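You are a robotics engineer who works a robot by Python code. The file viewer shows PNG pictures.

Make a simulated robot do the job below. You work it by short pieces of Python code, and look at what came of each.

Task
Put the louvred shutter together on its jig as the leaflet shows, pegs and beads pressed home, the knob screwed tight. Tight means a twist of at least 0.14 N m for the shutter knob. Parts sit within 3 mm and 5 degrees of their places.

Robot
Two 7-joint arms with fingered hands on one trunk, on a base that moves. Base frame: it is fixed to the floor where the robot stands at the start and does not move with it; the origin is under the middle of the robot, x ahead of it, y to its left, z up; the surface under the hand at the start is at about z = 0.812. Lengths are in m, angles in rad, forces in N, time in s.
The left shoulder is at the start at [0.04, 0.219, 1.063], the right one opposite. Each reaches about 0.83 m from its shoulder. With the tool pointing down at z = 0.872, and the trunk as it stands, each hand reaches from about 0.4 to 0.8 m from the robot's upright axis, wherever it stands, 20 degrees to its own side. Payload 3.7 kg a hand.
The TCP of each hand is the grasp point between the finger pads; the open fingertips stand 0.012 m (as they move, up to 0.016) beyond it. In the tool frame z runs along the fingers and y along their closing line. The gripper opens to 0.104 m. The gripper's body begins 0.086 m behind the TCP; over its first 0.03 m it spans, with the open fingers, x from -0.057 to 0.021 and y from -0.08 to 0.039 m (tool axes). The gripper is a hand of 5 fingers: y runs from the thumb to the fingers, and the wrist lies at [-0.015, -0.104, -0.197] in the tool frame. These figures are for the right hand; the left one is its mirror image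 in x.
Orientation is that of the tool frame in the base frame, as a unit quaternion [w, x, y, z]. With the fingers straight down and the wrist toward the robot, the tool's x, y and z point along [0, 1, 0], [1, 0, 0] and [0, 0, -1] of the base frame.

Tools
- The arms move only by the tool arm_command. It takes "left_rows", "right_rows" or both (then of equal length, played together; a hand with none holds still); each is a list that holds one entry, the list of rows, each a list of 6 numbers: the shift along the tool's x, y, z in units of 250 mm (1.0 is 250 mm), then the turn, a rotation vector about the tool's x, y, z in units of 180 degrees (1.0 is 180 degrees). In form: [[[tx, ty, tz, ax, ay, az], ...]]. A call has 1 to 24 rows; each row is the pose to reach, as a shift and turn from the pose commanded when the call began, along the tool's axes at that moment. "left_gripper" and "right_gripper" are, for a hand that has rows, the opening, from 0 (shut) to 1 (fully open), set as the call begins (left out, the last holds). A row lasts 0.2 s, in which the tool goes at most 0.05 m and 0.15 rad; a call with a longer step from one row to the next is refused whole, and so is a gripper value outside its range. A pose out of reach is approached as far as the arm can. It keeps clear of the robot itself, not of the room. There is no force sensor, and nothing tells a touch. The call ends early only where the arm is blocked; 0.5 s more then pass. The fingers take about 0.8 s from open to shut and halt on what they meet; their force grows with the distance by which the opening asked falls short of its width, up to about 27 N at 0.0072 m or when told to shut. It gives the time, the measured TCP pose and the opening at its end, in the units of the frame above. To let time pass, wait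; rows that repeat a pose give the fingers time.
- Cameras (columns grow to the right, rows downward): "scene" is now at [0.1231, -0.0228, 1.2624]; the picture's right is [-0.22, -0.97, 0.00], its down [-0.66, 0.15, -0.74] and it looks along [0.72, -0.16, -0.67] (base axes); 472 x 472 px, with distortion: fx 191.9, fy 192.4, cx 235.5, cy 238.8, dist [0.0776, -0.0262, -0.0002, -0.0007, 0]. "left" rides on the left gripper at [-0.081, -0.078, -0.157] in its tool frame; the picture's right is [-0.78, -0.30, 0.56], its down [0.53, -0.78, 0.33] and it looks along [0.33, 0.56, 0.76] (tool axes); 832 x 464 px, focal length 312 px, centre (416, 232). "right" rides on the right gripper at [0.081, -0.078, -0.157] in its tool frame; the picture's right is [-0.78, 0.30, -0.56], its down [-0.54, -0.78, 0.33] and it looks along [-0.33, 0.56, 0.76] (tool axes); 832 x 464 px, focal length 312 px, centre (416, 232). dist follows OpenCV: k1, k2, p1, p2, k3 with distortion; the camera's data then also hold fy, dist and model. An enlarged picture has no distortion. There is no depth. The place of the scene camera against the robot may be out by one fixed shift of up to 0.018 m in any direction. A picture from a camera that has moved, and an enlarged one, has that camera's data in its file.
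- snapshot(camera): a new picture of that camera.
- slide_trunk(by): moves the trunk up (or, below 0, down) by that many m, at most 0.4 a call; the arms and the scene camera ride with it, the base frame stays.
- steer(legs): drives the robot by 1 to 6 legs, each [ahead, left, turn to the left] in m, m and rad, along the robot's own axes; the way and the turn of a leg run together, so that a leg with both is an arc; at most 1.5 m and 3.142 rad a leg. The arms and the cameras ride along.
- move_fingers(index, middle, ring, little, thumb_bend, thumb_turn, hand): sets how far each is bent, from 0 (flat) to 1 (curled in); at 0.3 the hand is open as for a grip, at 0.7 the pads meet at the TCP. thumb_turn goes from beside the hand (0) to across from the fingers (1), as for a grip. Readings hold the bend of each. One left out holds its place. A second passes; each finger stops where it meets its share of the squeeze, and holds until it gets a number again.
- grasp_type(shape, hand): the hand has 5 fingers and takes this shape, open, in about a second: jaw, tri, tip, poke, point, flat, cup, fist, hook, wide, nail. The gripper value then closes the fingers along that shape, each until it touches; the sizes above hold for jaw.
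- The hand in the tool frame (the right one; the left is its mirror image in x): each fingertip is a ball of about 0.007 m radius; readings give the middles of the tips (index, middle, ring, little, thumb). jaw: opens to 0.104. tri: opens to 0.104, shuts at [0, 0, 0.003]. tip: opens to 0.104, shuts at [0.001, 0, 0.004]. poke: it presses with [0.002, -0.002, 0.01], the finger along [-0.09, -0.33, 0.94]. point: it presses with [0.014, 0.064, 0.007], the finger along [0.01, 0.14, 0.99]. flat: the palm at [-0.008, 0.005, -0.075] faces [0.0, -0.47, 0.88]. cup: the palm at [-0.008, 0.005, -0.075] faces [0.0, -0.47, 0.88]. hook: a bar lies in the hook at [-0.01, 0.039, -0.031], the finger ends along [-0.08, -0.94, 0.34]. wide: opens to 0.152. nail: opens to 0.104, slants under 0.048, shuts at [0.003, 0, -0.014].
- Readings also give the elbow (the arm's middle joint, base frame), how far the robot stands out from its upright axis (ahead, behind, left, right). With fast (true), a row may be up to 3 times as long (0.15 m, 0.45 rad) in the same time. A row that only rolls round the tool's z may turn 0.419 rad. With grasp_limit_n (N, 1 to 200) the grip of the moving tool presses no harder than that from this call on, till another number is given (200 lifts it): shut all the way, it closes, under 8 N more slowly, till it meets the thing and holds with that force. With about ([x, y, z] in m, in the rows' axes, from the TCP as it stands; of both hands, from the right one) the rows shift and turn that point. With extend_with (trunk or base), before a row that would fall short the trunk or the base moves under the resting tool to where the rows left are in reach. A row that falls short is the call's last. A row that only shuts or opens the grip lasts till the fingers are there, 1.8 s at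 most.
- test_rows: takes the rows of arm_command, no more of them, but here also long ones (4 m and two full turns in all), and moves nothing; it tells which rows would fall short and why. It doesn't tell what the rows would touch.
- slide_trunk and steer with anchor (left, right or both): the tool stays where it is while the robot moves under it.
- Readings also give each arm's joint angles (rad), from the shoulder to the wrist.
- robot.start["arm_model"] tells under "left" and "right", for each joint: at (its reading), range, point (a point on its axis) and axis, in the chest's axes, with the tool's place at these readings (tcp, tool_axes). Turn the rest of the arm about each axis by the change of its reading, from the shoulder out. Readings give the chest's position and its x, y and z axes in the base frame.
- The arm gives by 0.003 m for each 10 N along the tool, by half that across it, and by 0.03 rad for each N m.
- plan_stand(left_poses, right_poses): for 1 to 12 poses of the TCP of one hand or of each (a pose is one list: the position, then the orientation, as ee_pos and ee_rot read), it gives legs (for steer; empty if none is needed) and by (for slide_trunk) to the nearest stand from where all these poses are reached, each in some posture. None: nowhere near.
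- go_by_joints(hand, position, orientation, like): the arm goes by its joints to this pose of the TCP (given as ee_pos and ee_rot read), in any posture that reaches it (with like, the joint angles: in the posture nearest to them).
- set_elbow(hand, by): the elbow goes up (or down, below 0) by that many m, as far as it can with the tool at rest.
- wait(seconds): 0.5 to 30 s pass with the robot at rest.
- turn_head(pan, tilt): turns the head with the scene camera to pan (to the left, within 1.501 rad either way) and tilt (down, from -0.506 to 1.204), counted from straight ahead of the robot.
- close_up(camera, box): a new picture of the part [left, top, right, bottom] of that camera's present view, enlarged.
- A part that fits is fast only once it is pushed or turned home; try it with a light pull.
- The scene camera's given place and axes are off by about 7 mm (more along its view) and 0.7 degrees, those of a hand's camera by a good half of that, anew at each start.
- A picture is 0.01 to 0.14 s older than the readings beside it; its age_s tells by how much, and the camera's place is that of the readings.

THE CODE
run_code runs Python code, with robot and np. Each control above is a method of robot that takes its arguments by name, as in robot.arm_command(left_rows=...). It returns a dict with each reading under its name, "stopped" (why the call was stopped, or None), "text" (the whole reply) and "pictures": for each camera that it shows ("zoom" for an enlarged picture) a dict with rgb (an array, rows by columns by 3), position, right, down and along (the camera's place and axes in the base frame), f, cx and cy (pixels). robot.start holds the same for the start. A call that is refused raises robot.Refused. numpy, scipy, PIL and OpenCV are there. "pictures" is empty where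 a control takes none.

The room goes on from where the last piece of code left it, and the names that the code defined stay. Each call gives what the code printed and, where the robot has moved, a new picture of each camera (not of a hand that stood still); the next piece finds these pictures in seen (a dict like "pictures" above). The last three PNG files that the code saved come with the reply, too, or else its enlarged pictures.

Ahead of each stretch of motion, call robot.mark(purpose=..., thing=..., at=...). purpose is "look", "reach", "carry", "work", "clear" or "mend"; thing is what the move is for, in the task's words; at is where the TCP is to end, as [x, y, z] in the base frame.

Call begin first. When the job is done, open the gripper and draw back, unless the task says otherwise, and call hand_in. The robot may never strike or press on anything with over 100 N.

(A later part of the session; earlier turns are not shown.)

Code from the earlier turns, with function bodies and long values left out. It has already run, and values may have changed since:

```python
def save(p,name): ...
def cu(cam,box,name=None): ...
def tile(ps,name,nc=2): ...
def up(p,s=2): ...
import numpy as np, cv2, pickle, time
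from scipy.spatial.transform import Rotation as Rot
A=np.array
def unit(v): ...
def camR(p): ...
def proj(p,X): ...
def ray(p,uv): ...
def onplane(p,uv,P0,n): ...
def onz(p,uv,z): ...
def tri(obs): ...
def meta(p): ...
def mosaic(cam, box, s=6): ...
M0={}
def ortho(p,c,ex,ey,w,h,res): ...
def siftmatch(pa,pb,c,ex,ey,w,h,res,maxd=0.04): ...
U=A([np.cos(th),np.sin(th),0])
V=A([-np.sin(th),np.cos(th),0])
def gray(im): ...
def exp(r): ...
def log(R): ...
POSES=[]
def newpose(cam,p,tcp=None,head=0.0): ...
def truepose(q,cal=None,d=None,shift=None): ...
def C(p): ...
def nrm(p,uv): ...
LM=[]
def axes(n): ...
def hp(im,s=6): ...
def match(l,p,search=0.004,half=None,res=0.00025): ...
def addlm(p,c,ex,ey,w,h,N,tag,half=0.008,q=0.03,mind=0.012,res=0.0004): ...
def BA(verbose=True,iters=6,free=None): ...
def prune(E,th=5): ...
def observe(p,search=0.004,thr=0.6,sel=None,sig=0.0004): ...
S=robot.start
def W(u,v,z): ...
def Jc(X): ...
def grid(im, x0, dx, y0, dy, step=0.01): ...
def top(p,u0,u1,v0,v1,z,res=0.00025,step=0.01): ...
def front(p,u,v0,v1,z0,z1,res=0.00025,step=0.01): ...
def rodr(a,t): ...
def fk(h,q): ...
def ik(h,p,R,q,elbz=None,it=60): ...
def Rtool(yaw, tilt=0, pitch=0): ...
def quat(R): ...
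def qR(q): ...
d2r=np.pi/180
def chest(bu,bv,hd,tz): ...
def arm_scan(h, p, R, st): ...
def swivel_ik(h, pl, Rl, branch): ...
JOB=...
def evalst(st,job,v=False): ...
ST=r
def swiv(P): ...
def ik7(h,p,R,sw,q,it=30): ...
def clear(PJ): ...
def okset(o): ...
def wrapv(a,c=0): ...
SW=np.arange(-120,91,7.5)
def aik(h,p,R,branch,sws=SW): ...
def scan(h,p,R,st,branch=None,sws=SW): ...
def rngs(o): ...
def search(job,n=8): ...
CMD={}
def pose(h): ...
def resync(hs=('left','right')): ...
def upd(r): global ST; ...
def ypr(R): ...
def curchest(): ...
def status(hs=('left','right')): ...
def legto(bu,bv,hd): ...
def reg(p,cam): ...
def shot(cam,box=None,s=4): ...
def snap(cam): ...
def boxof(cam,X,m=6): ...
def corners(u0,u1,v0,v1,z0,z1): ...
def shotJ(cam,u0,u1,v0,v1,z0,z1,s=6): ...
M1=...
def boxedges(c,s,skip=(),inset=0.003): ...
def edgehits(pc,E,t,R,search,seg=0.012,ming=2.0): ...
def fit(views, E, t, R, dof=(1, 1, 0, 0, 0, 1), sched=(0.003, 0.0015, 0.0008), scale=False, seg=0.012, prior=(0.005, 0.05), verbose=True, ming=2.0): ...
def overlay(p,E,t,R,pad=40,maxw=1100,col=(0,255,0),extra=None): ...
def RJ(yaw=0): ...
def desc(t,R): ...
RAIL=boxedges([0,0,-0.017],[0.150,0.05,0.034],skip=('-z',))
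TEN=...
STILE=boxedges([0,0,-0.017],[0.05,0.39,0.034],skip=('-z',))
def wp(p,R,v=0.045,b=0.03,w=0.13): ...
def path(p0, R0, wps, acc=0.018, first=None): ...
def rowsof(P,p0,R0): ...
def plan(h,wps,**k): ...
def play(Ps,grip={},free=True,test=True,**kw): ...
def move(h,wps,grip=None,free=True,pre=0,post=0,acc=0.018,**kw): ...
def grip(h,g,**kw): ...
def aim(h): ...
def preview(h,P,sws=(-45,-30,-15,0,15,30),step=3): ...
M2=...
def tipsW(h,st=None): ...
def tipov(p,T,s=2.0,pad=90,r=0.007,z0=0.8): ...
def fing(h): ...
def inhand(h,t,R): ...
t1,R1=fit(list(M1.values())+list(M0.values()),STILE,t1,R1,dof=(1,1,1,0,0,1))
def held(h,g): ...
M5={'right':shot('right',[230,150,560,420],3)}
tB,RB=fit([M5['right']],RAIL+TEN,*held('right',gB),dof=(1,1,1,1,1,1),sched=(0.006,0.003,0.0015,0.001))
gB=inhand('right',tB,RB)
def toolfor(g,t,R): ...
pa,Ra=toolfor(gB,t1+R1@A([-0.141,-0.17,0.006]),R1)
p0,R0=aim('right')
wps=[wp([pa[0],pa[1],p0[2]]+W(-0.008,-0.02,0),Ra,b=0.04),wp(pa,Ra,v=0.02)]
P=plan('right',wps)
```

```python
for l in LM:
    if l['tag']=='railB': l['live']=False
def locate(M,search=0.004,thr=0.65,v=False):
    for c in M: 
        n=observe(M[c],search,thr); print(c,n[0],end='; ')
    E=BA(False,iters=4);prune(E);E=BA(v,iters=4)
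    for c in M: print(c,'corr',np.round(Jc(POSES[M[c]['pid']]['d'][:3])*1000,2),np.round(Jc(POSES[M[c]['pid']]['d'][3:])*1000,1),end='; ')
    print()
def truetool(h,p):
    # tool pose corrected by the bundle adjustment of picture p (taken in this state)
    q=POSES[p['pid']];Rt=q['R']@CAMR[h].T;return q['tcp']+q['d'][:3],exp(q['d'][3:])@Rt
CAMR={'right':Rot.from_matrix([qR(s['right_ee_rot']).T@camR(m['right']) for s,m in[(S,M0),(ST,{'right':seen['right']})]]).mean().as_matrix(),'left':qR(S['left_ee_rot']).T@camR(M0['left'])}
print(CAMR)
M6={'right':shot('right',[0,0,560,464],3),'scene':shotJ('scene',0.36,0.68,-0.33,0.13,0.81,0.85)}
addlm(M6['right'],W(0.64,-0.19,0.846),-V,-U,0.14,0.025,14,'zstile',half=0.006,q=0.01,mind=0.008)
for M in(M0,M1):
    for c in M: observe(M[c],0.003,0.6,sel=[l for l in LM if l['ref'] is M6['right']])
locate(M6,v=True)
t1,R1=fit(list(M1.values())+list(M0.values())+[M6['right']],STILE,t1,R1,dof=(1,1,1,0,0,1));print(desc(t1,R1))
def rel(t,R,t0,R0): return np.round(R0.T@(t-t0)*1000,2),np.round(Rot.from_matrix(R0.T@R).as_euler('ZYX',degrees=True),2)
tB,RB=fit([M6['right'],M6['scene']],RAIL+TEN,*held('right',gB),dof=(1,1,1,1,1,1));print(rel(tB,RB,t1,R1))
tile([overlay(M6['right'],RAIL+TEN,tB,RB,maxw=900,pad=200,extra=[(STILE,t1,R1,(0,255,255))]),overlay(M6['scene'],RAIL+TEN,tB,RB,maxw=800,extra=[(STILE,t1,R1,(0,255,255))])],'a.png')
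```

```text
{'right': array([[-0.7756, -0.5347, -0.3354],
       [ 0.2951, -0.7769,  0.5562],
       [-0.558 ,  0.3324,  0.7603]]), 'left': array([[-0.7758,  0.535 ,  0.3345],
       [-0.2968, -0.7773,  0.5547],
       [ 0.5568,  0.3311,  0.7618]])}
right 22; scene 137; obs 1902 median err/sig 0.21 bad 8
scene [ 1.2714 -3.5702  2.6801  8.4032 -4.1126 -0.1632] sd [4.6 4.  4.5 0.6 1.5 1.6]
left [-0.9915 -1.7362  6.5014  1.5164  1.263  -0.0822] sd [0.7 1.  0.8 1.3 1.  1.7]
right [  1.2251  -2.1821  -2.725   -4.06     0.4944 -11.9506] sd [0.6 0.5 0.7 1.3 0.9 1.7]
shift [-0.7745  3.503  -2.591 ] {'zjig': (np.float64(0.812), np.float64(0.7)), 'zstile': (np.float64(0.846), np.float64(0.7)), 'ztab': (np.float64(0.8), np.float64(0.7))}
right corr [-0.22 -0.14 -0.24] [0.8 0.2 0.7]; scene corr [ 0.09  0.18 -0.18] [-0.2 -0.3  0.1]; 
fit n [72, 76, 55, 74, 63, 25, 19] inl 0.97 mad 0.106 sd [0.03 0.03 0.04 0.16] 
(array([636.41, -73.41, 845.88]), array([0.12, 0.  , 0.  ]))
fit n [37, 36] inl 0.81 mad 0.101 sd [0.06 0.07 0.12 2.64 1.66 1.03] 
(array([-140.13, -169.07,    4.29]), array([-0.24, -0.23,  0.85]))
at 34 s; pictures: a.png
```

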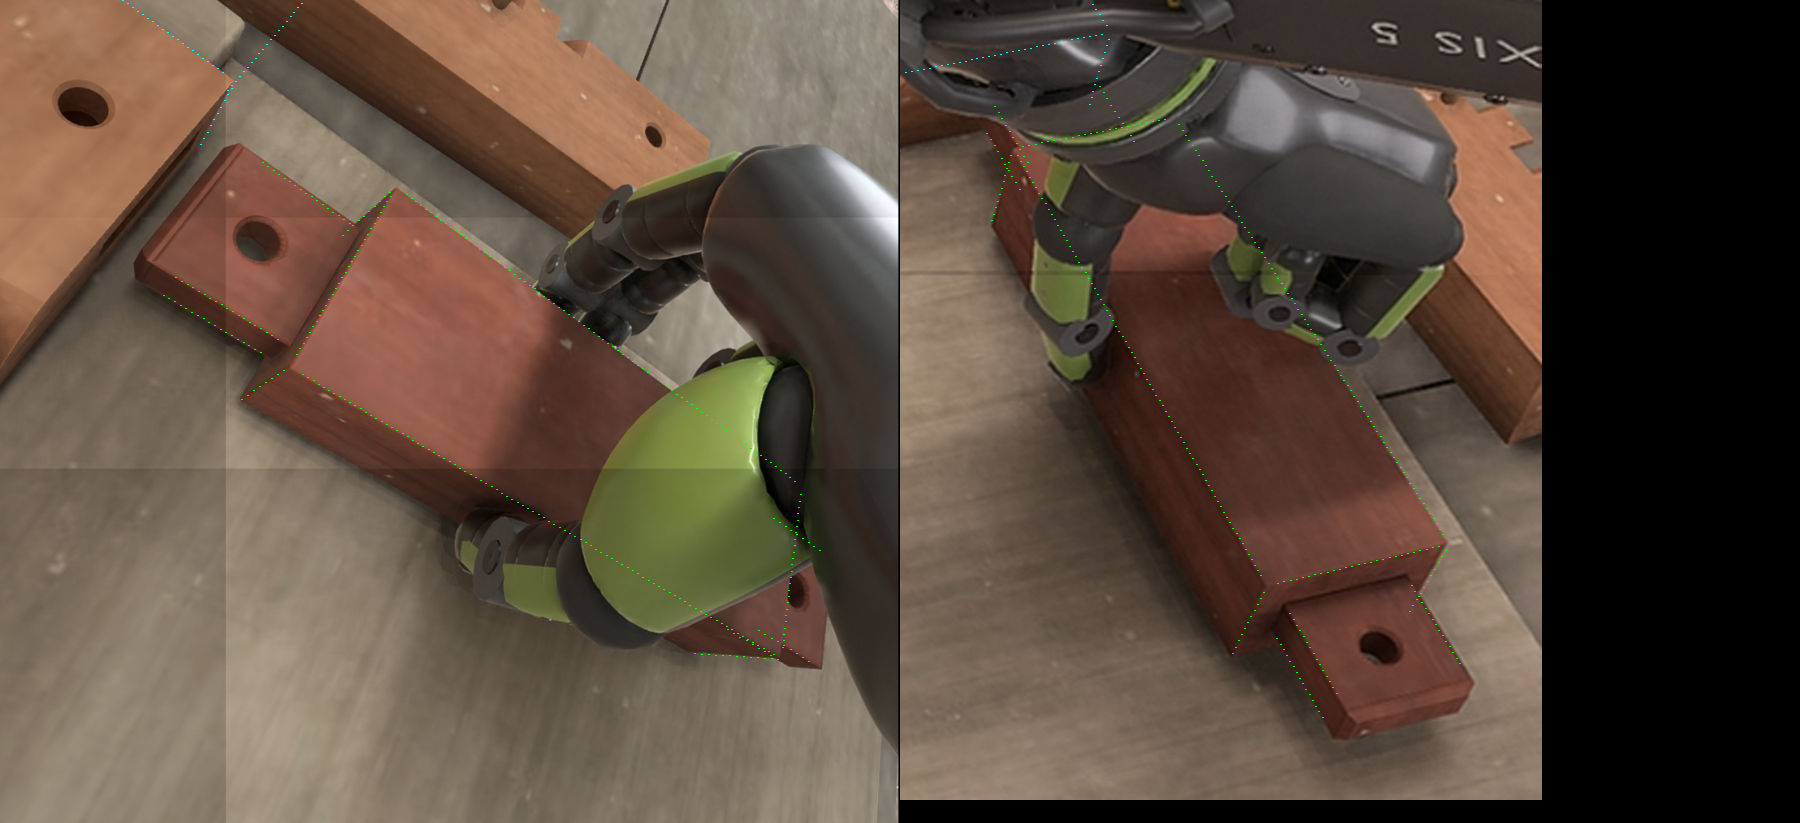

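```python
def via(h,t,R,t2,R2,**k):
    p,Rt=aim(h);D=R2@R.T;return wp(t2+D@(p-t),D@Rt,**k)
robot.mark(purpose='work',thing='right rail',at=list(via('right',tB,RB,t1+R1@A([-0.1,-0.17,0]),R1)['p']))
wps=[via('right',tB,RB,t1+R1@A([-0.138,-0.17,0.0001]),R1,v=0.006,b=0.002),via('right',tB,RB,t1+R1@A([-0.126,-0.17,0.0001]),R1,v=0.006,b=0.003),via('right',tB,RB,t1+R1@A([-0.099,-0.17,0.0]),R1,v=0.010)]
move('right',wps,free=False);status(['right']);fing('right')
M7={'right':shot('right',[0,0,560,464],3),'scene':shotJ('scene',0.36,0.68,-0.33,0.13,0.81,0.85)}
locate(M7)
tB,RB=fit([M7['right'],M7['scene']],RAIL+TEN[4:],t1+R1@A([-0.1,-0.17,0]),R1,dof=(1,1,1,1,1,1));print(rel(tB,RB,t1,R1))
tile([overlay(M7['right'],RAIL,tB,RB,maxw=900,pad=200),overlay(M7['scene'],RAIL+TEN,tB,RB,maxw=800)],'a.png')
```

```text
right rows 6 dev from aim mm [-0.18  0.38  1.04] mrad [-1.7  2.5  4. ]
t 35.5 base [0.0329 0.0982] -0.158 chest z 1.1805
right [ 0.5503 -0.2432  0.8351] [-89.36  -1.34  -2.18] w 0.0431 q [ 1.356  0.452 -1.712  1.229 -2.19   1.724 -0.915] sw 5 elb [ 0.302 -0.288  1.115] clr [0.249 0.788 0.201]
   w 0.0431 bend [0.53, 0.53, 1.0, 1.0, 0.54, 1.0] tips [[8.6, 29.2, 4.1], [-8.9, 28.1, 4.3], [-25.2, -4.9, -65.2], [-36.8, -6.2, -69.9], [-1.0, -29.3, 3.0]]
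right 34; scene 148; right corr [-0.73 -0.4   0.2 ] [-0.9 -0.5  0.9]; scene corr [ 0.23  0.14 -0.06] [-0.1 -0.   0. ]; 
fit n [30, 38] inl 0.74 mad 0.117 sd [0.08 0.07 0.11 2.63 1.46 1.06] 
(array([ -99.27, -171.05,    1.46]), array([0.82, 0.45, 0.66]))
at 35 s; pictures: scene, right, a.png
```

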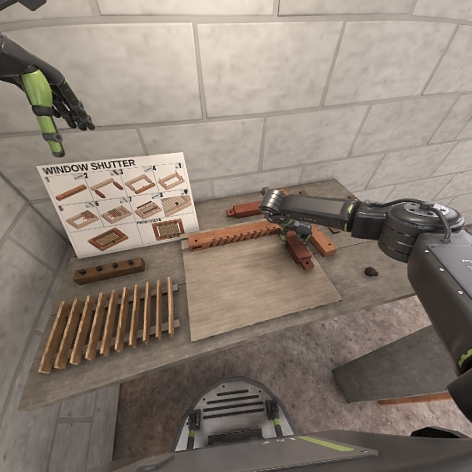

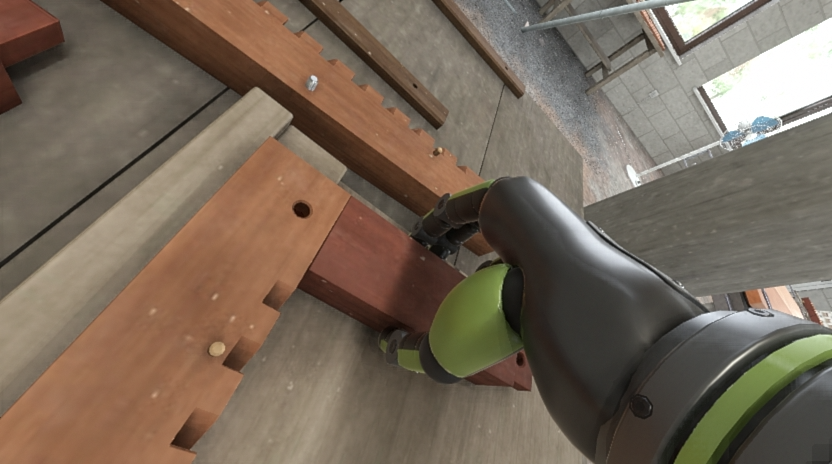

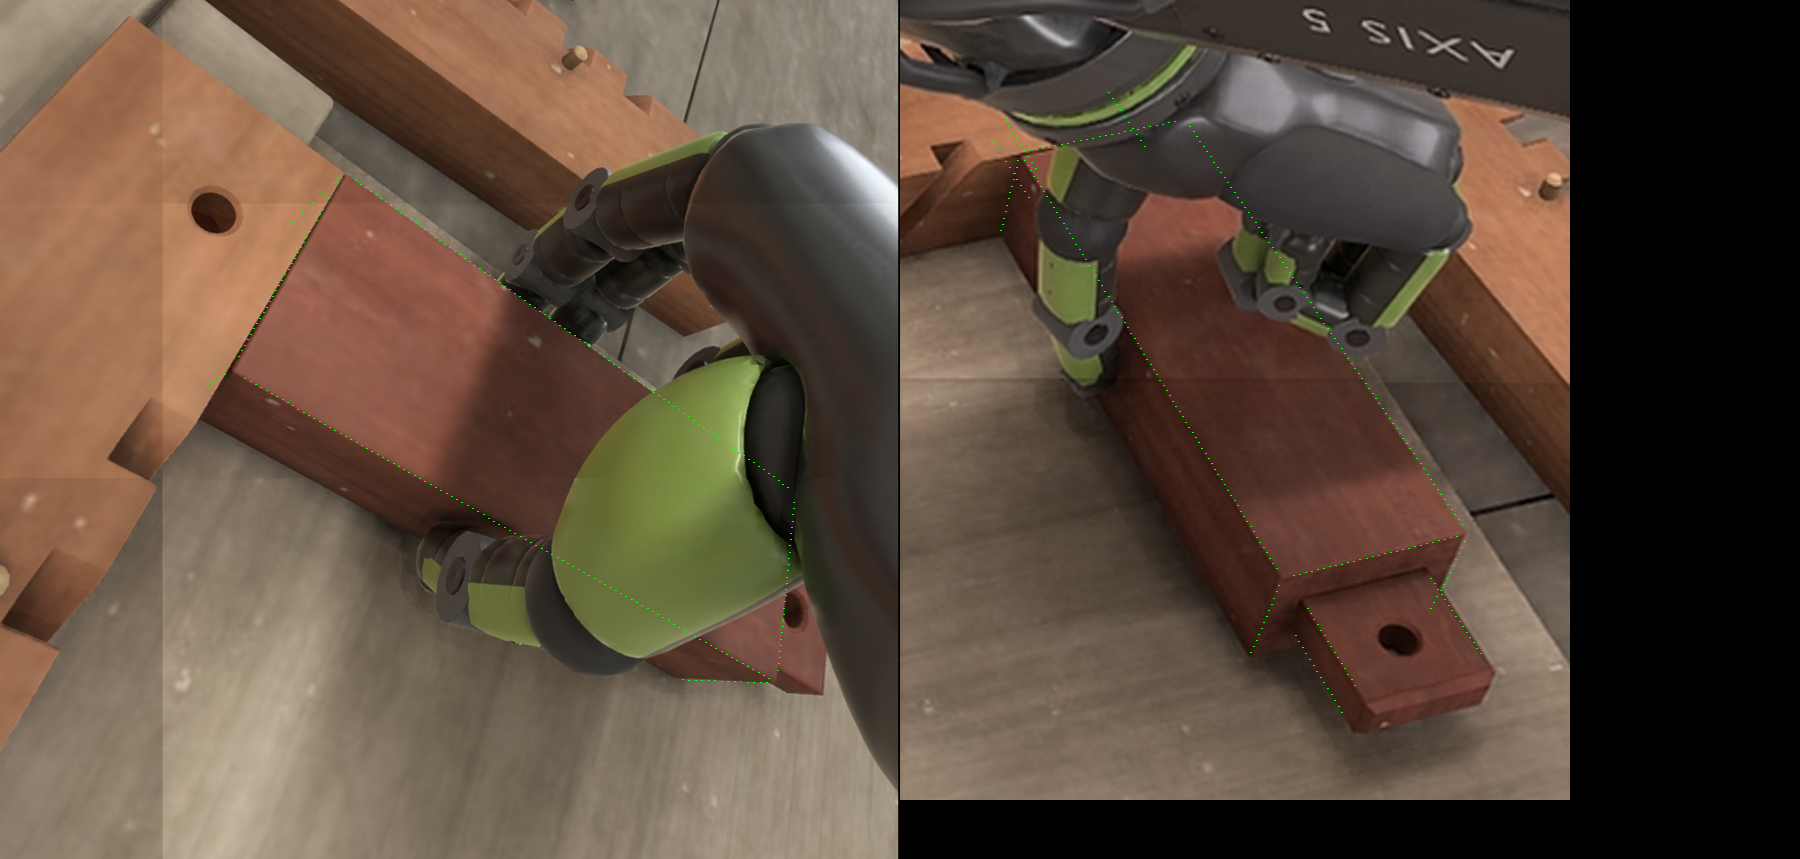

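```python
move('right',[via('right',tB,RB,t1+R1@A([-0.0990,-0.17,-0.0002]),R1,v=0.004)],free=False);status(['right'])
M8={'right':shot('right',[100,60,560,464],3),'scene':shotJ('scene',0.36,0.68,-0.33,0.13,0.81,0.85)}
def observe_static(p,search=0.004,thr=0.65): return observe(p,search,thr,sel=[l for l in LM if l['tag']!='zstile'])
locate(M8)
tB,RB=fit([M8['right'],M8['scene']],RAIL+TEN[4:],t1+R1@A([-0.1,-0.17,0]),R1,dof=(1,1,1,1,1,1));print(rel(tB,RB,t1,R1))
tt,RR=fit([M8['right'],M8['scene']],STILE,t1,R1);print(rel(tt,RR,t1,R1))
tile([overlay(M8['right'],RAIL,tB,RB,maxw=900,pad=200),overlay(M8['scene'],RAIL+TEN,tB,RB,maxw=800)],'a.png')
```

```text
right rows 2 dev from aim mm [-1.55 -0.52  1.51] mrad [-5.6  0.9  2.4]
t 36.2 base [0.0329 0.0982] -0.158 chest z 1.1806
right [ 0.5493 -0.2434  0.834 ] [-90.28  -2.23  -1.63] w 0.0431 q [ 1.354  0.447 -1.716  1.229 -2.201  1.733 -0.888] sw 5 elb [ 0.303 -0.286  1.115] clr [0.251 0.788 0.199]
right 27; scene 143; right corr [ 0.26 -0.65 -0.71] [ 0.1 -1.5  0.9]; scene corr [0.19 0.18 0.08] [-0.1  0.1 -0.1]; 
fit n [31, 37] inl 0.76 mad 0.112 sd [0.06 0.08 0.12 3.   1.67 1.12] 
(array([ -99.12, -169.88,    0.8 ]), array([ 0.47, -0.56,  0.25]))
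fit n [20, 67] inl 0.75 mad 0.089 sd [0.04 0.05 0.28] 
(array([ 0.59, -0.13,  0.  ]), array([0.03, 0.  , 0.  ]))
at 36 s; pictures: scene, a.png
```

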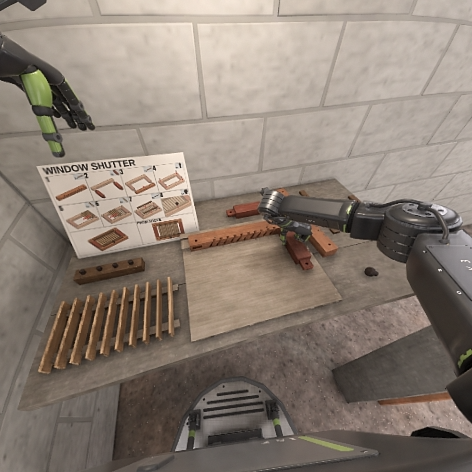

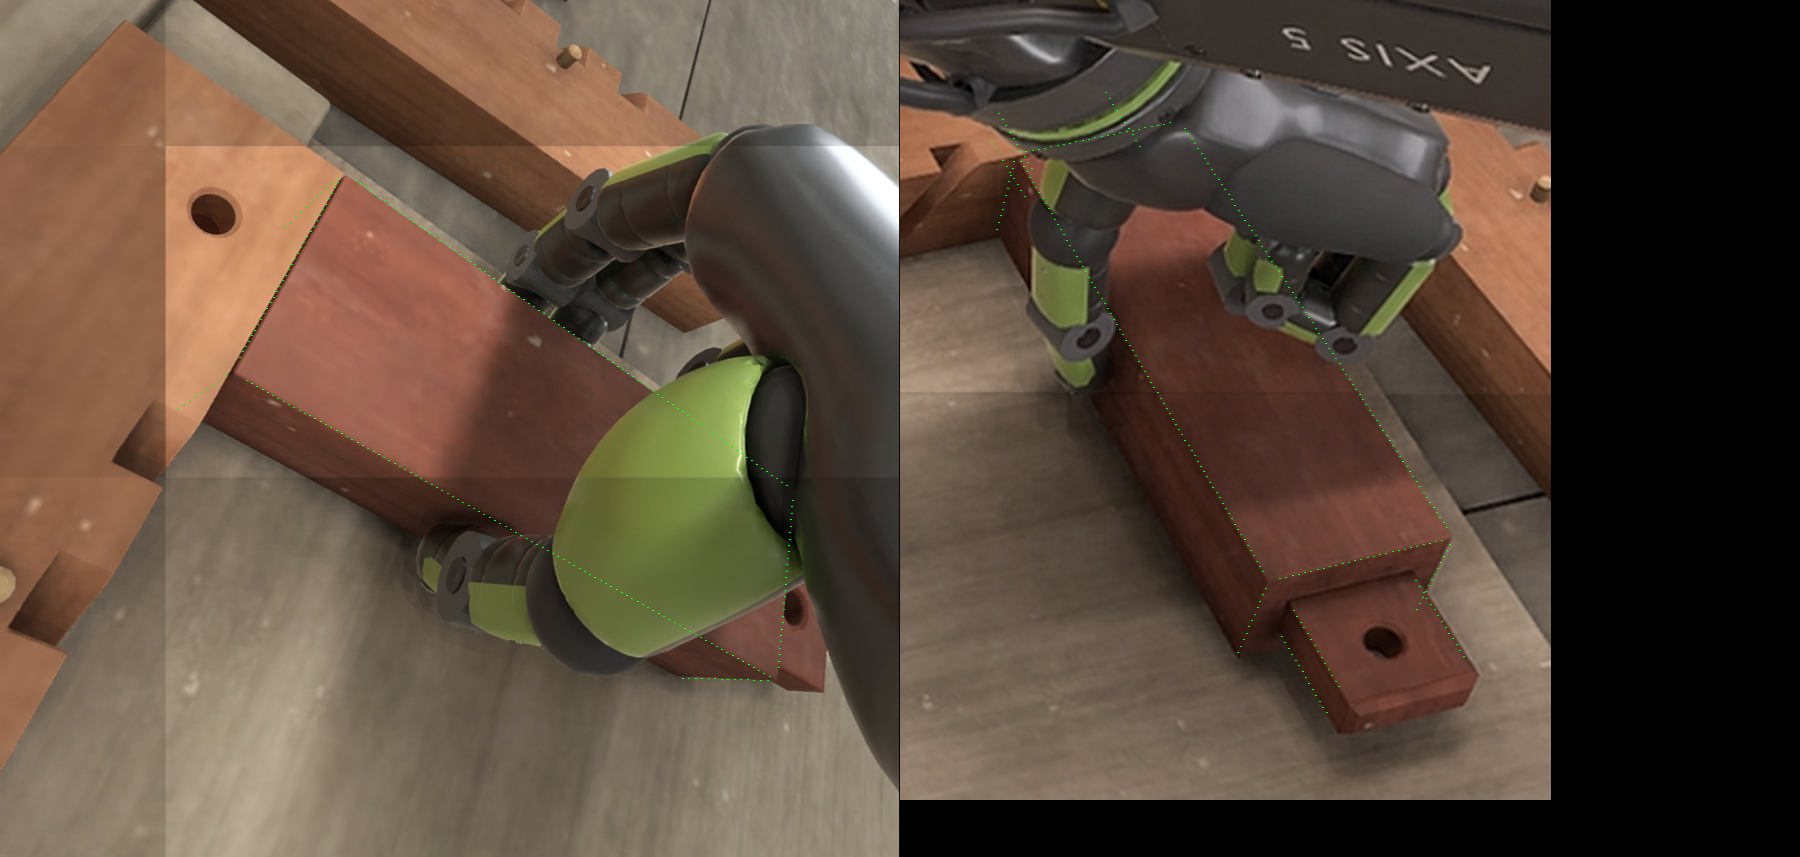

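```python
for l in LM:
    if l['tag']=='zstile':
        l['live']=False
        for M in(M7,M8):
            for c in M: l['obs'].pop(M[c]['pid'],None)
E=BA(False)
JOB['railA pick']=('left',(0.774,-0.160,0.8215),0,0);JOB['railA in']=('left',(0.537,0.097,0.833),-90,0);JOB['railA pre']=('left',(0.49,0.097,0.833),-90,0);JOB['railA up']=('left',(0.774,-0.160,0.89),0,0)
JOB['holeFL']=('left',(0.627,0.097,0.88),-45,0);JOB['holeNL']=('left',(0.445,0.097,0.88),-45,0);JOB['holeNR']=('left',(0.445,-0.243,0.88),-45,0);JOB['peg1']=('left',(0.594,0.31,0.845),0,0)
for st in[(0.10,-0.04,-0.22,0.118),(0.10,-0.04,-0.22,0.08),(0.10,-0.06,-0.18,0.118),(0.10,-0.06,-0.18,0.08)]:
    print(st)
    for k,(h,p,y,t_) in JOB.items():
        if k.startswith('railB'): continue
        o=scan(h,W(*p),Rtool(y*d2r,t_*d2r),st);i=list(SW).index(0)
        print('  %-11s'%k,rngs(o),'' if o is None else (np.round(o['Q'][i],2),np.round(o['el'][i],2)))
tA,RA=fit([M0['scene'],M0['right'],M1['scene'],M1['right'],M1['left']],RAIL,W(0.774,-0.160,0.834),RJ(np.pi/2),dof=(1,1,1,0,0,1));print(desc(tA,RA))
t2,R2=fit([M0['scene'],M1['scene'],M1['right'],M2['scene'],M7['right']],STILE,W(0.667,-0.341,0.834),RJ((90+4.6)*d2r),dof=(1,1,1,0,0,1),sched=(0.005,0.003,0.0015,0.0008));print(desc(t2,R2))
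tile([overlay(M1['right'],STILE,t2,R2,maxw=900),overlay(M1['right'],RAIL+TEN,tA,RA,maxw=800)],'a.png')
```

```text
53,  0.71, -0.94,  0.67]), array([0.29, 0.46, 1.11]))
  holeNR      [-52..60] (array([ 1.4 ,  0.1 , -1.76,  1.88,  0.71, -1.26,  1.39]), array([0.49, 0.11, 1.12]))
  peg1        [-52..75] (array([-0.4 ,  1.33,  0.1 ,  1.97,  0.79, -0.87,  0.79]), array([0.24, 0.47, 1.1 ]))
(0.1, -0.04, -0.22, 0.08)
  railA pick  [-90..45] (array([ 1.37, -0.02, -1.64,  0.67,  0.91, -1.03,  1.15]), array([0.48, 0.07, 1.08]))
  railA in    [-37..22][37..37] (array([ 1.05,  1.2 , -1.32,  1.91,  1.79, -0.93, -0.84]), array([0.36, 0.42, 1.08]))
  st pick -   [-105..-75][-30..45] (array([ 1.36,  0.18, -1.63,  0.89, -2.25,  1.65, -1.11]), array([ 0.38, -0.36,  1.08]))
  st up       [-97..-75][-30..52] (array([ 1.46,  0.22, -1.6 ,  0.98, -2.21,  1.75, -1.14]), array([ 0.38, -0.38,  1.11]))
  st in 0     [-105..-90][-22..52] (array([ 1.38,  0.17, -1.91,  2.31, -2.55,  1.7 , -1.17]), array([ 0.38, -0.36,  1.08]))
  bead1       far 
  bead2       [-120..-82][-30..45] (array([ 1.3 ,  0.55, -1.49,  0.56, -2.3 ,  1.26, -1.6 ]), array([ 0.32, -0.47,  1.07]))
  beadfar     [-37..60] (array([ 1.42,  0.13, -1.69,  1.51, -2.35,  1.22, -1.8 ]), array([ 0.39, -0.35,  1.09]))
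  knob        [-97..-97] (array([ 0.6 ,  1.33, -1.  ,  2.34, -2.61,  1.6 , -1.31]), array([ 0.08, -0.57,  1.07]))
  peg4        [-52..90] (array([ 2.18,  1.86, -2.33,  1.7 ,  1.27, -0.79,  0.19]), array([0.2 , 0.48, 1.09]))
  holeFR      [-82..52] (array([ 1.46,  0.15, -1.63,  1.34,  1.04, -0.97,  0.79]), array([0.5 , 0.12, 1.11]))
  slat1       [-45..45][67..75] (array([-0.8 ,  1.29,  0.48,  2.21,  1.76, -1.04, -1.04]), array([0.21, 0.48, 1.08]))
  slat10      [-30..45] (array([ 2.09,  1.95, -2.2 ,  1.37,  2.03, -1.6 , -1.91]), array([0.17, 0.48, 1.08]))
  slot10up    [-52..45] (array([ 1.5 , -0.18, -1.62,  0.96,  1.54, -1.47, -0.21]), array([0.47, 0.02, 1.12]))
  knob on     [15..45] (array([ 1.45, -0.05, -1.75,  2.02, -2.08,  2.03, -0.55]), array([ 0.4, -0.3,  1.1]))
  beadnear    [-30..67] (array([ 1.41,  0.23, -1.8 ,  2.17, -2.48,  1.58, -1.35]), array([ 0.38, -0.38,  1.09]))
  railA pre   [-37..22][37..45][60..60] (array([ 0.88,  1.28, -1.19,  2.09,  1.68, -0.9 , -0.73]), array([0.34, 0.44, 1.08]))
  railA up    [-90..52] (array([ 1.48,  0.03, -1.6 ,  0.79,  0.96, -1.15,  1.13]), array([0.49, 0.09, 1.11]))
  holeFL      [-45..52] (array([ 1.3 ,  1.16, -1.46,  1.91,  1.28, -0.85,  0.25]), array([0.38, 0.41, 1.11]))
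  holeNL      - (array([ 0.54,  1.43, -0.84,  2.58,  0.87, -0.98,  0.67]), array([0.29, 0.46, 1.1 ]))
  holeNR      [-45..60] (array([ 1.46,  0.11, -1.7 ,  1.91,  0.79, -1.31,  1.37]), array([0.5 , 0.11, 1.11]))
  peg1        [-37..75] (array([-0.56,  1.38,  0.34,  2.02,  0.88, -0.93,  0.78]), array([0.24, 0.47, 1.09]))
(0.1, -0.06, -0.18, 0.118)
  railA pick  [-90..45] (array([ 1.3 , -0.07, -1.67,  0.57,  0.9 , -0.93,  1.11]), array([0.47, 0.05, 1.1 ]))
  railA in    [-52..30] (array([ 0.95,  1.14, -1.29,  1.81,  1.78, -0.91, -0.96]), array([0.35, 0.4 , 1.1 ]))
  st pick -   [-105..-75][-30..45] (array([ 1.3 ,  0.18, -1.64,  0.87, -2.27,  1.62, -1.05]), array([ 0.39, -0.37,  1.1 ]))
  st up       [-105..-75][-30..45] (array([ 1.4 ,  0.23, -1.62,  0.99, -2.22,  1.73, -1.06]), array([ 0.39, -0.39,  1.13]))
  st in 0     [-112..-82][-15..45] (array([ 1.32,  0.12, -2.  ,  2.22, -2.63,  1.68, -1.1 ]), array([ 0.39, -0.36,  1.09]))
  bead1       far 
  bead2       [-120..-82][30..45] (array([ 1.21,  0.61, -1.46,  0.66, -2.35,  1.26, -1.5 ]), array([ 0.32, -0.49,  1.09]))
  beadfar     [-30..52] (array([ 1.35,  0.11, -1.73,  1.47, -2.42,  1.19, -1.74]), array([ 0.4 , -0.35,  1.11]))
  knob        [-105..-97] (array([ 0.44,  1.28, -0.98,  2.33, -2.74,  1.6 , -1.22]), array([ 0.1 , -0.59,  1.09]))
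  peg4        [-120..-112][-67..90] (array([-0.62,  1.3 ,  0.42,  1.57,  1.29, -0.72,  0.09]), array([0.2 , 0.46, 1.11]))
  holeFR      [-82..52] (array([ 1.4 ,  0.15, -1.67,  1.32,  1.  , -0.9 ,  0.78]), array([0.49, 0.12, 1.13]))
  slat1       [-52..45][67..75] (array([-0.57,  1.27,  0.19,  2.1 ,  1.74, -1.03, -1.16]), array([0.2 , 0.45, 1.09]))
  slat10      [-30..45] (array([-0.73,  1.24,  0.59,  1.2 ,  1.99, -1.59, -2.01]), array([0.18, 0.46, 1.1 ]))
  slot10up    [-52..45] (array([ 1.44, -0.17, -1.66,  0.98,  1.51, -1.41, -0.23]), array([0.46, 0.02, 1.14]))
  knob on     [7..37] (array([ 1.39, -0.08, -1.83,  1.94, -2.13,  1.99, -0.5 ]), array([ 0.41, -0.29,  1.12]))
  beadnear    [-105..-90][-22..60] (array([ 1.35,  0.18, -1.88,  2.1 , -2.56,  1.57, -1.28]), array([ 0.39, -0.37,  1.11]))
  railA pre   [-45..30][60..60] (array([ 0.77,  1.22, -1.15,  1.99,  1.68, -0.88, -0.86]), array([0.32, 0.42, 1.1 ]))
  railA up    [-90..52] (array([ 1.42,  0.01, -1.63,  0.75,  0.93, -1.08,  1.12]), array([0.48, 0.08, 1.13]))
  holeFL      [-120..-120][-60..30][45..52] (array([ 1.18,  1.12, -1.41,  1.84,  1.26, -0.78,  0.16]), array([0.37, 0.4 , 1.12]))
  holeNL      - (array([ 0.23,  1.38, -0.66,  2.5 ,  0.79, -0.9 ,  0.55]), array([0.26, 0.45, 1.12]))
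  holeNR      [-52..60] (array([ 1.4 ,  0.12, -1.77,  1.92,  0.7 , -1.25,  1.37]), array([0.49, 0.11, 1.12]))
  peg1        [-52..75] (array([-0.26,  1.34, -0.03,  1.91,  0.84, -0.84,  0.72]), array([0.23, 0.45, 1.1 ]))
(0.1, -0.06, -0.18, 0.08)
  railA pick  [-90..45] (array([ 1.37, -0.02, -1.65,  0.69,  0.91, -1.02,  1.13]), array([0.48, 0.07, 1.08]))
  railA in    [-37..30] (array([ 1.07,  1.18, -1.33,  1.87,  1.83, -0.96, -0.91]), array([0.35, 0.41, 1.08]))
  st pick -   [-105..-75][-30..45] (array([ 1.36,  0.21, -1.63,  0.96, -2.24,  1.69, -1.05]), array([ 0.39, -0.38,  1.08]))
  st up       [-97..-90][-15..52] (array([ 1.46,  0.25, -1.6 ,  1.04, -2.19,  1.79, -1.08]), array([ 0.39, -0.39,  1.11]))
  st in 0     [-112..-90][-22..52] (array([ 1.38,  0.12, -1.9 ,  2.28, -2.52,  1.73, -1.11]), array([ 0.4 , -0.36,  1.08]))
  bead1       - (array([ 1.34,  0.1 , -1.59,  0.36, -2.26,  1.44, -1.37]), array([ 0.4 , -0.35,  1.07]))
  bead2       [-120..-82][45..45] (array([ 1.28,  0.67, -1.48,  0.77, -2.33,  1.35, -1.49]), array([ 0.31, -0.5 ,  1.07]))
  beadfar     [-37..60] (array([ 1.42,  0.12, -1.69,  1.51, -2.36,  1.25, -1.76]), array([ 0.4 , -0.36,  1.09]))
  knob        [-97..-97] (array([ 0.56,  1.34, -0.99,  2.4 , -2.63,  1.66, -1.24]), array([ 0.1 , -0.59,  1.07]))
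  peg4        [-52..52][67..90] (array([-0.82,  1.33,  0.67,  1.61,  1.34, -0.78,  0.11]), array([0.2 , 0.46, 1.09]))
  holeFR      [-82..52] (array([ 1.46,  0.16, -1.63,  1.36,  1.05, -0.96,  0.76]), array([0.49, 0.12, 1.11]))
  slat1       [-45..45][67..75] (array([-0.73,  1.31,  0.43,  2.16,  1.81, -1.07, -1.11]), array([0.2 , 0.46, 1.08]))
  slat10      [-22..45] (array([-0.92,  1.26,  0.81,  1.26,  2.03, -1.63, -1.96]), array([0.18, 0.46, 1.08]))
  slot10up    [-52..45] (array([ 1.5 , -0.16, -1.62,  1.01,  1.54, -1.47, -0.22]), array([0.47, 0.02, 1.12]))
  knob on     [15..45] (array([ 1.45, -0.08, -1.75,  1.99, -2.05,  2.04, -0.51]), array([ 0.41, -0.29,  1.1 ]))
  beadnear    [-30..60] (array([ 1.41,  0.19, -1.8 ,  2.15, -2.47,  1.62, -1.3 ]), array([ 0.4 , -0.38,  1.09]))
  railA pre   [-37..22][37..45][60..60] (array([ 0.91,  1.27, -1.2 ,  2.05,  1.73, -0.93, -0.81]), array([0.32, 0.42, 1.08]))
  railA up    [-90..52] (array([ 1.48,  0.03, -1.6 ,  0.81,  0.96, -1.14,  1.11]), array([0.49, 0.08, 1.11]))
  holeFL      [-45..52] (array([ 1.31,  1.15, -1.46,  1.87,  1.33, -0.84,  0.16]), array([0.37, 0.4 , 1.11]))
  holeNL      - (array([ 0.38,  1.44, -0.67,  2.55,  0.94, -0.94,  0.56]), array([0.27, 0.45, 1.1 ]))
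  holeNR      [-45..67] (array([ 1.46,  0.13, -1.7 ,  1.95,  0.79, -1.29,  1.35]), array([0.49, 0.11, 1.11]))
  peg1        [-45..67] (array([-0.39,  1.39,  0.17,  1.96,  0.93, -0.9 ,  0.7 ]), array([0.23, 0.46, 1.09]))
fit n [38, 34, 36, 34, 33] inl 0.95 mad 0.060 sd [0.04 0.05 0.06 0.5 ] 
(array([ 775.89, -159.4 ,  833.43]), array([90.18,  0.  ,  0.  ]))
fit n [76, 76, 66, 73, 34] inl 0.94 mad 0.048 sd [0.05 0.06 0.06 0.12] 
(array([ 669.34, -341.02,  833.84]), array([94.87,  0.  ,  0.  ]))
at 36 s; pictures: a.png
```

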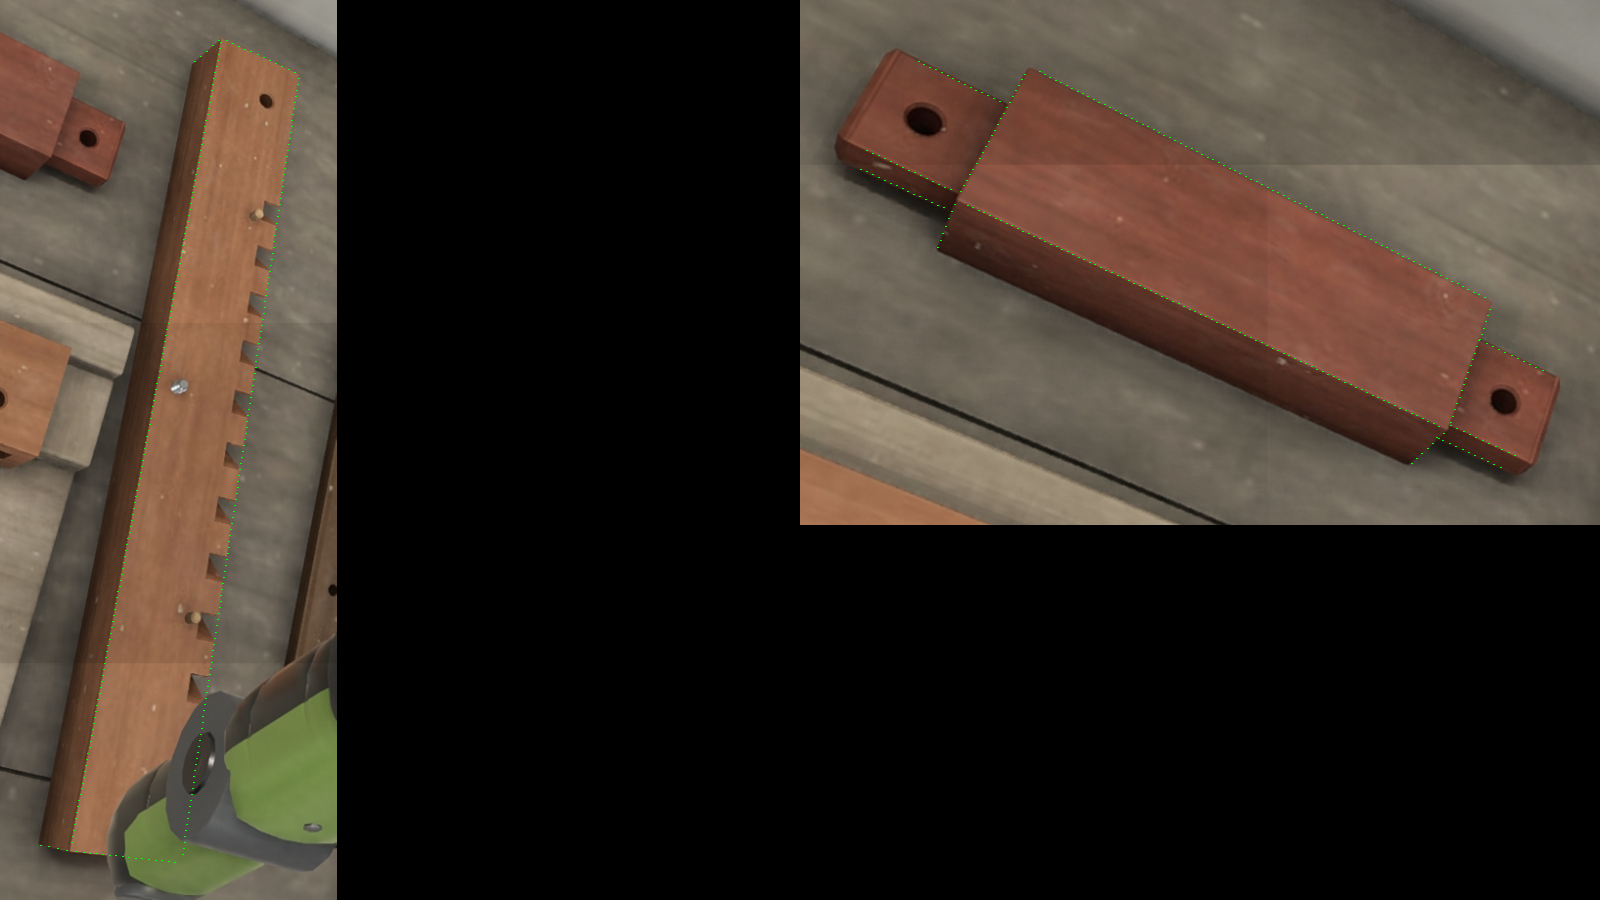

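```python
p0,R0=aim('right')
robot.mark(purpose='clear',thing='right rail',at=list(p0+[0,0,0.11]))
move('right',[wp(p0+[0,0,0.04],R0,v=0.025,b=0.02),wp(W(0.555,-0.25,0.945),Rtool(-82*d2r))],grip=0.64,pre=3);fing('right')
robot.mark(purpose='reach',thing='left rail',at=list(tA-[0,0,0.012]))
leg=legto(0.10,-0.04,-0.21);print(leg)
upd(robot.steer(legs=[leg]));
upd(robot.grasp_type(shape='tri',hand='left'));resync();status();fing('left');print(ST['stands out'])
```

```text
right rows 8 dev from aim mm [-0.16  1.72  1.  ] mrad [1.7 2.3 3.4]
   w 0.0685 bend [0.44, 0.44, 0.95, 0.96, 0.44, 0.99] tips [[8.5, 41.5, 4.2], [-9.6, 39.6, 4.1], [-24.9, -7.2, -55.7], [-36.4, -8.2, -62.2], [-0.2, -41.6, 2.3]]
[0.09127509857913206, -0.12362909423557993, -0.05199999999999999]
t 41.9 base [ 0.0967 -0.0399] -0.206 chest z 1.181
left [0.6716 0.0949 1.2167] [-11.83   0.16  -0.03] w 0.1022 q [ 1.583  0.7   -0.754  1.604  1.08  -1.918  0.62 ] sw -38 elb [0.47  0.304 1.199] clr [0.681 0.361 0.356]
right [ 0.6022 -0.4134  0.9464] [-84.56   0.     0.  ] w 0.0682 q [ 1.548  0.574 -1.656  1.442 -2.129  1.813 -1.047] sw 4 elb [ 0.332 -0.472  1.173] clr [0.12  0.927 0.314]
   w 0.1022 bend [0.31, 0.3, 0.94, 0.92, 0.3, 0.97] tips [[-8.2, 58.1, 3.0], [9.2, 59.5, 4.6], [24.9, -7.5, -52.2], [35.8, -8.4, -56.1], [-0.5, -59.3, 2.4]]
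[0.61, 0.33, 0.493, 0.444]
at 42 s; pictures: scene, right, left
```

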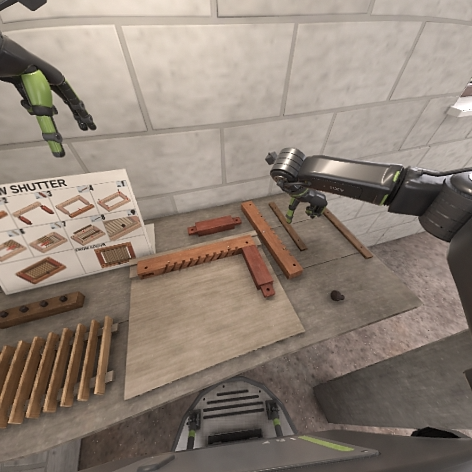

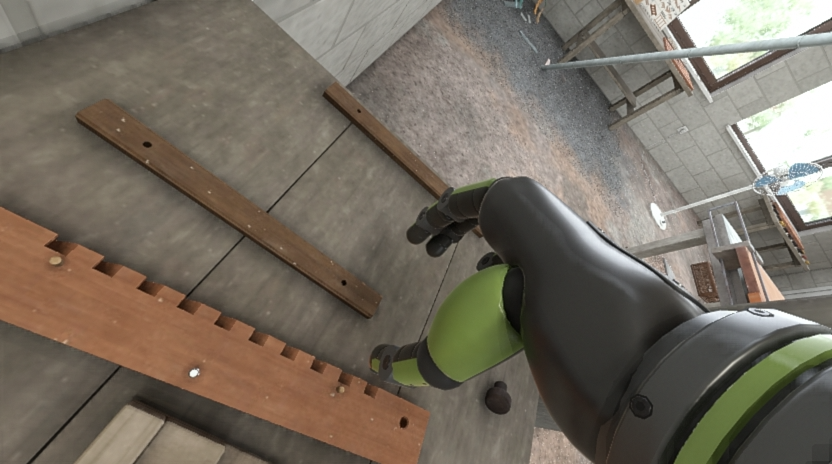

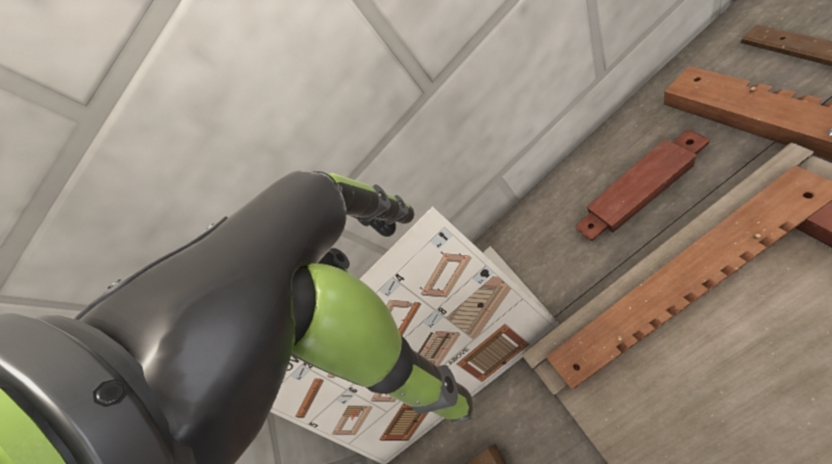

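```python
M9={'scene':shot('scene',[0,170,400,420],6),'right':shot('right',[0,60,560,464],3),'left':shot('left',[440,0,832,464],3)}
addlm(M9['right'],W(0.72,-0.54,0.800),-V,-U,0.11,0.22,30,'ztab',half=0.010,q=0.01)
addlm(M9['right'],W(0.70,-0.41,0.800),-V,-U,0.02,0.22,15,'ztab',half=0.008,q=0.01)
addlm(M9['left'],W(0.72,-0.1,0.800),-V,-U,0.3,0.02,15,'ztab',half=0.009,q=0.01)
addlm(M9['left'],W(0.80,0.0,0.800),-V,-U,0.08,0.14,15,'ztab',half=0.010,q=0.01)
for M in(M1,M2):
    for c in M: observe(M[c],0.003,0.65,sel=[l for l in LM if l['ref']['pid'] in(M9['right']['pid'],M9['left']['pid'])])
locate(M9,0.006,v=True)
t1,R1=fit([M9['scene'],M9['left']],STILE,t1,R1,dof=(1,1,1,0,0,1));print(desc(t1,R1))
tB,RB=fit([M9['scene'],M9['left']],RAIL+TEN[4:],t1+R1@A([-0.1,-0.17,0]),R1,dof=(1,1,1,0,0,1));print(rel(tB,RB,t1,R1))
tA,RA=fit([M9['scene'],M9['left']],RAIL,tA,RA,dof=(1,1,1,0,0,1));print(desc(tA,RA))
Rg=Rtool((desc(tA,RA)[1][0]-90)*d2r);pg=tA+[0,0,-0.0115]
wps=[wp(pg+[0,0,0.13],Rg,b=0.06),wp(pg+[0,0,0.05],Rg)]
P=plan('left',wps);preview('left',P,step=3)
print(robot.test_rows(left_rows=[rowsof(P,*CMD['left'])])['text'])
save(top(M9['left'],0.58,0.72,-0.36,-0.22,0.836,0.0002),'a.png')
```

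```text
scene 282; right 35; left 93; obs 2834 median err/sig 0.23 bad 15
scene [ 1.3209 -3.8719  3.0531  8.3833 -4.7199 -1.004 ] sd [4.5 4.  4.4 0.4 1.1 1.2]
left [-0.8812 -1.5553  6.3258  0.5544  1.5065 -0.9205] sd [0.7 0.7 0.7 1.  0.8 1.3]
right [  1.2112  -2.3401  -2.7289  -3.7507  -0.0435 -12.788 ] sd [0.5 0.5 0.6 1.  0.7 1.2]
shift [-1.3299  3.4377 -2.4927] {'zjig': (np.float64(0.8119), np.float64(0.7)), 'zstile': (np.float64(0.8459), np.float64(0.7)), 'ztab': (np.float64(0.7999), np.float64(0.7))}
scene corr [-0.19  0.18  0.13] [-0.1 -0.1 -0.2]; right corr [0.09 0.54 0.43] [ 0.6 -0.  -1.7]; left corr [-0.59 -0.6  -0.1 ] [-0.5  1.4  0.4]; 
fit n [69, 59] inl 0.91 mad 0.090 sd [0.03 0.06 0.06 0.23] 
(array([636.61, -73.28, 845.99]), array([0.28, 0.  , 0.  ]))
fit n [39, 5] inl 0.82 mad 0.100 sd [0.13 0.12 0.34 0.89] 
(array([ -99.38, -170.82,   -1.52]), array([-0.01,  0.  ,  0.  ]))
fit n [32, 34] inl 0.86 mad 0.068 sd [0.07 0.06 0.09 0.79] 
(array([ 775.63, -159.1 ,  833.61]), array([90.25,  0.  ,  0.  ]))
[0.675 0.087 1.209] [-11.   0.  -0.] mg [0.01 0.18 0.37 0.56 0.54 0.22] pillar [0.68 0.68 0.68 0.68 0.68 0.68] wall 0.32
[0.705 0.013 1.132] [-8.  0. -0.] mg [0.11 0.24 0.41 0.58 0.7  0.39] pillar [0.68 0.68 0.68 0.68 0.68 0.68] wall 0.38
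[ 0.74  -0.072  1.043] [-4.  0. -0.] mg [0.3  0.39 0.51 0.65 0.75 0.49] pillar [0.64 0.64 0.64 0.64 0.64 0.64] wall 0.46
[ 0.771 -0.149  0.949] [-0.  0. -0.] mg [0.37 0.43 0.46 0.48 0.46 0.42] pillar [0.6 0.6 0.6 0.6 0.6 0.6] wall 0.56
[ 0.776 -0.159  0.872] [0. 0. 0.] mg [0.3  0.34 0.37 0.37 0.36 0.32] pillar [0.59 0.6  0.6  0.6  0.6  0.6 ] wall 0.59
every row is in reach
left fingertips at the last pose, as now bent (base frame): [[0.789, -0.318, 0.869], [0.793, -0.301, 0.868], [0.731, -0.274, 0.925], [0.731, -0.262, 0.928], [0.675, -0.289, 0.87]]
at 42 s; pictures: scene, a.png
```

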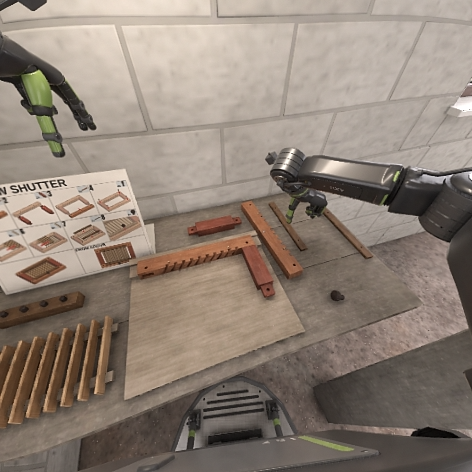

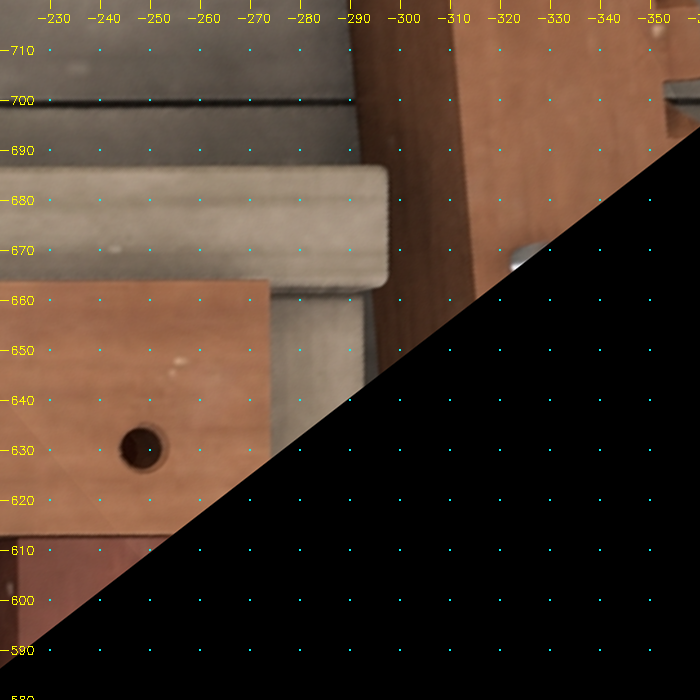

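```python
robot.mark(purpose='reach',thing='left rail',at=list(pg))
move('left',wps,grip=0.066/0.104,grasp_limit_n=14);status();fing('left')
M10={'left':shot('left',[280,0,832,464],3)}
addlm(M10['left'],W(0.85,-0.2,0.800),-V,-U,0.16,0.06,15,'ztab',half=0.009,q=0.01)
addlm(M10['left'],W(0.725,-0.22,0.800),-V,-U,0.12,0.02,8,'ztab',half=0.008,q=0.01)
for M in(M1,M9):
    for c in M: observe(M[c],0.003,0.65,sel=[l for l in LM if l['ref'] is M10['left']])
locate(M10,v=True)
tA,RA=fit([M9['scene'],M9['left'],M10['left']],RAIL,tA,RA,dof=(1,1,1,0,0,1));print(desc(tA,RA))
p,R=truetool('left',M10['left']);print(Jc(p),ypr(R))
save(overlay(M10['left'],RAIL+TEN,tA,RA,maxw=900),'a.png')
```

```text
left rows 13 dev from aim mm [-0.51 -2.88 -1.01] mrad [ 5.6  0.5 -3.5]
t 45.6 base [ 0.0967 -0.0399] -0.206 chest z 1.181
left [ 0.7751 -0.162   0.8711] [0.05 0.03 0.32] w 0.0658 q [ 1.314 -0.023 -1.417  0.702  0.716 -1.121  1.086] sw -13 elb [0.478 0.075 1.104] clr [0.596 0.5   0.24 ]
right [ 0.6012 -0.4135  0.9455] [-84.56   0.11  -0.01] w 0.0682 q [ 1.55   0.576 -1.656  1.443 -2.129  1.815 -1.047] sw 4 elb [ 0.332 -0.474  1.173] clr [0.119 0.928 0.315]
   w 0.0658 bend [0.45, 0.44, 0.95, 0.96, 0.45, 0.99] tips [[-8.3, 40.2, 3.1], [9.2, 39.2, 4.1], [25.5, -6.6, -55.4], [36.3, -7.9, -62.0], [-0.2, -40.8, 2.6]]
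left 15; obs 2880 median err/sig 0.23 bad 16
scene [ 1.88   -3.8035  2.5693  8.4901 -6.267  -2.7299] sd [4.5 4.  4.4 0.4 0.8 0.9]
left [-0.3674 -0.5309  5.8675 -0.4779  0.8497 -2.7333] sd [0.6 0.6 0.6 0.8 0.7 0.9]
right [  1.018   -2.0575  -2.9632  -2.3811  -0.7875 -14.4731] sd [0.5 0.4 0.6 0.7 0.6 0.9]
shift [-1.4477  3.1959 -2.9173] {'zjig': (np.float64(0.8119), np.float64(0.7)), 'zstile': (np.float64(0.8459), np.float64(0.7)), 'ztab': (np.float64(0.7999), np.float64(0.7))}
left corr [-0.7  -0.38 -0.77] [-0.6  0.2 -0.6]; 
fit n [36, 35, 20] inl 0.80 mad 0.065 sd [0.06 0.05 0.08 0.66] 
(array([ 775.43, -158.36,  833.63]), array([90.38,  0.  ,  0.  ]))
[ 0.7744 -0.1624  0.8703] [-0.0214 -0.1989  0.2374]
at 46 s; pictures: scene, left, a.png
```

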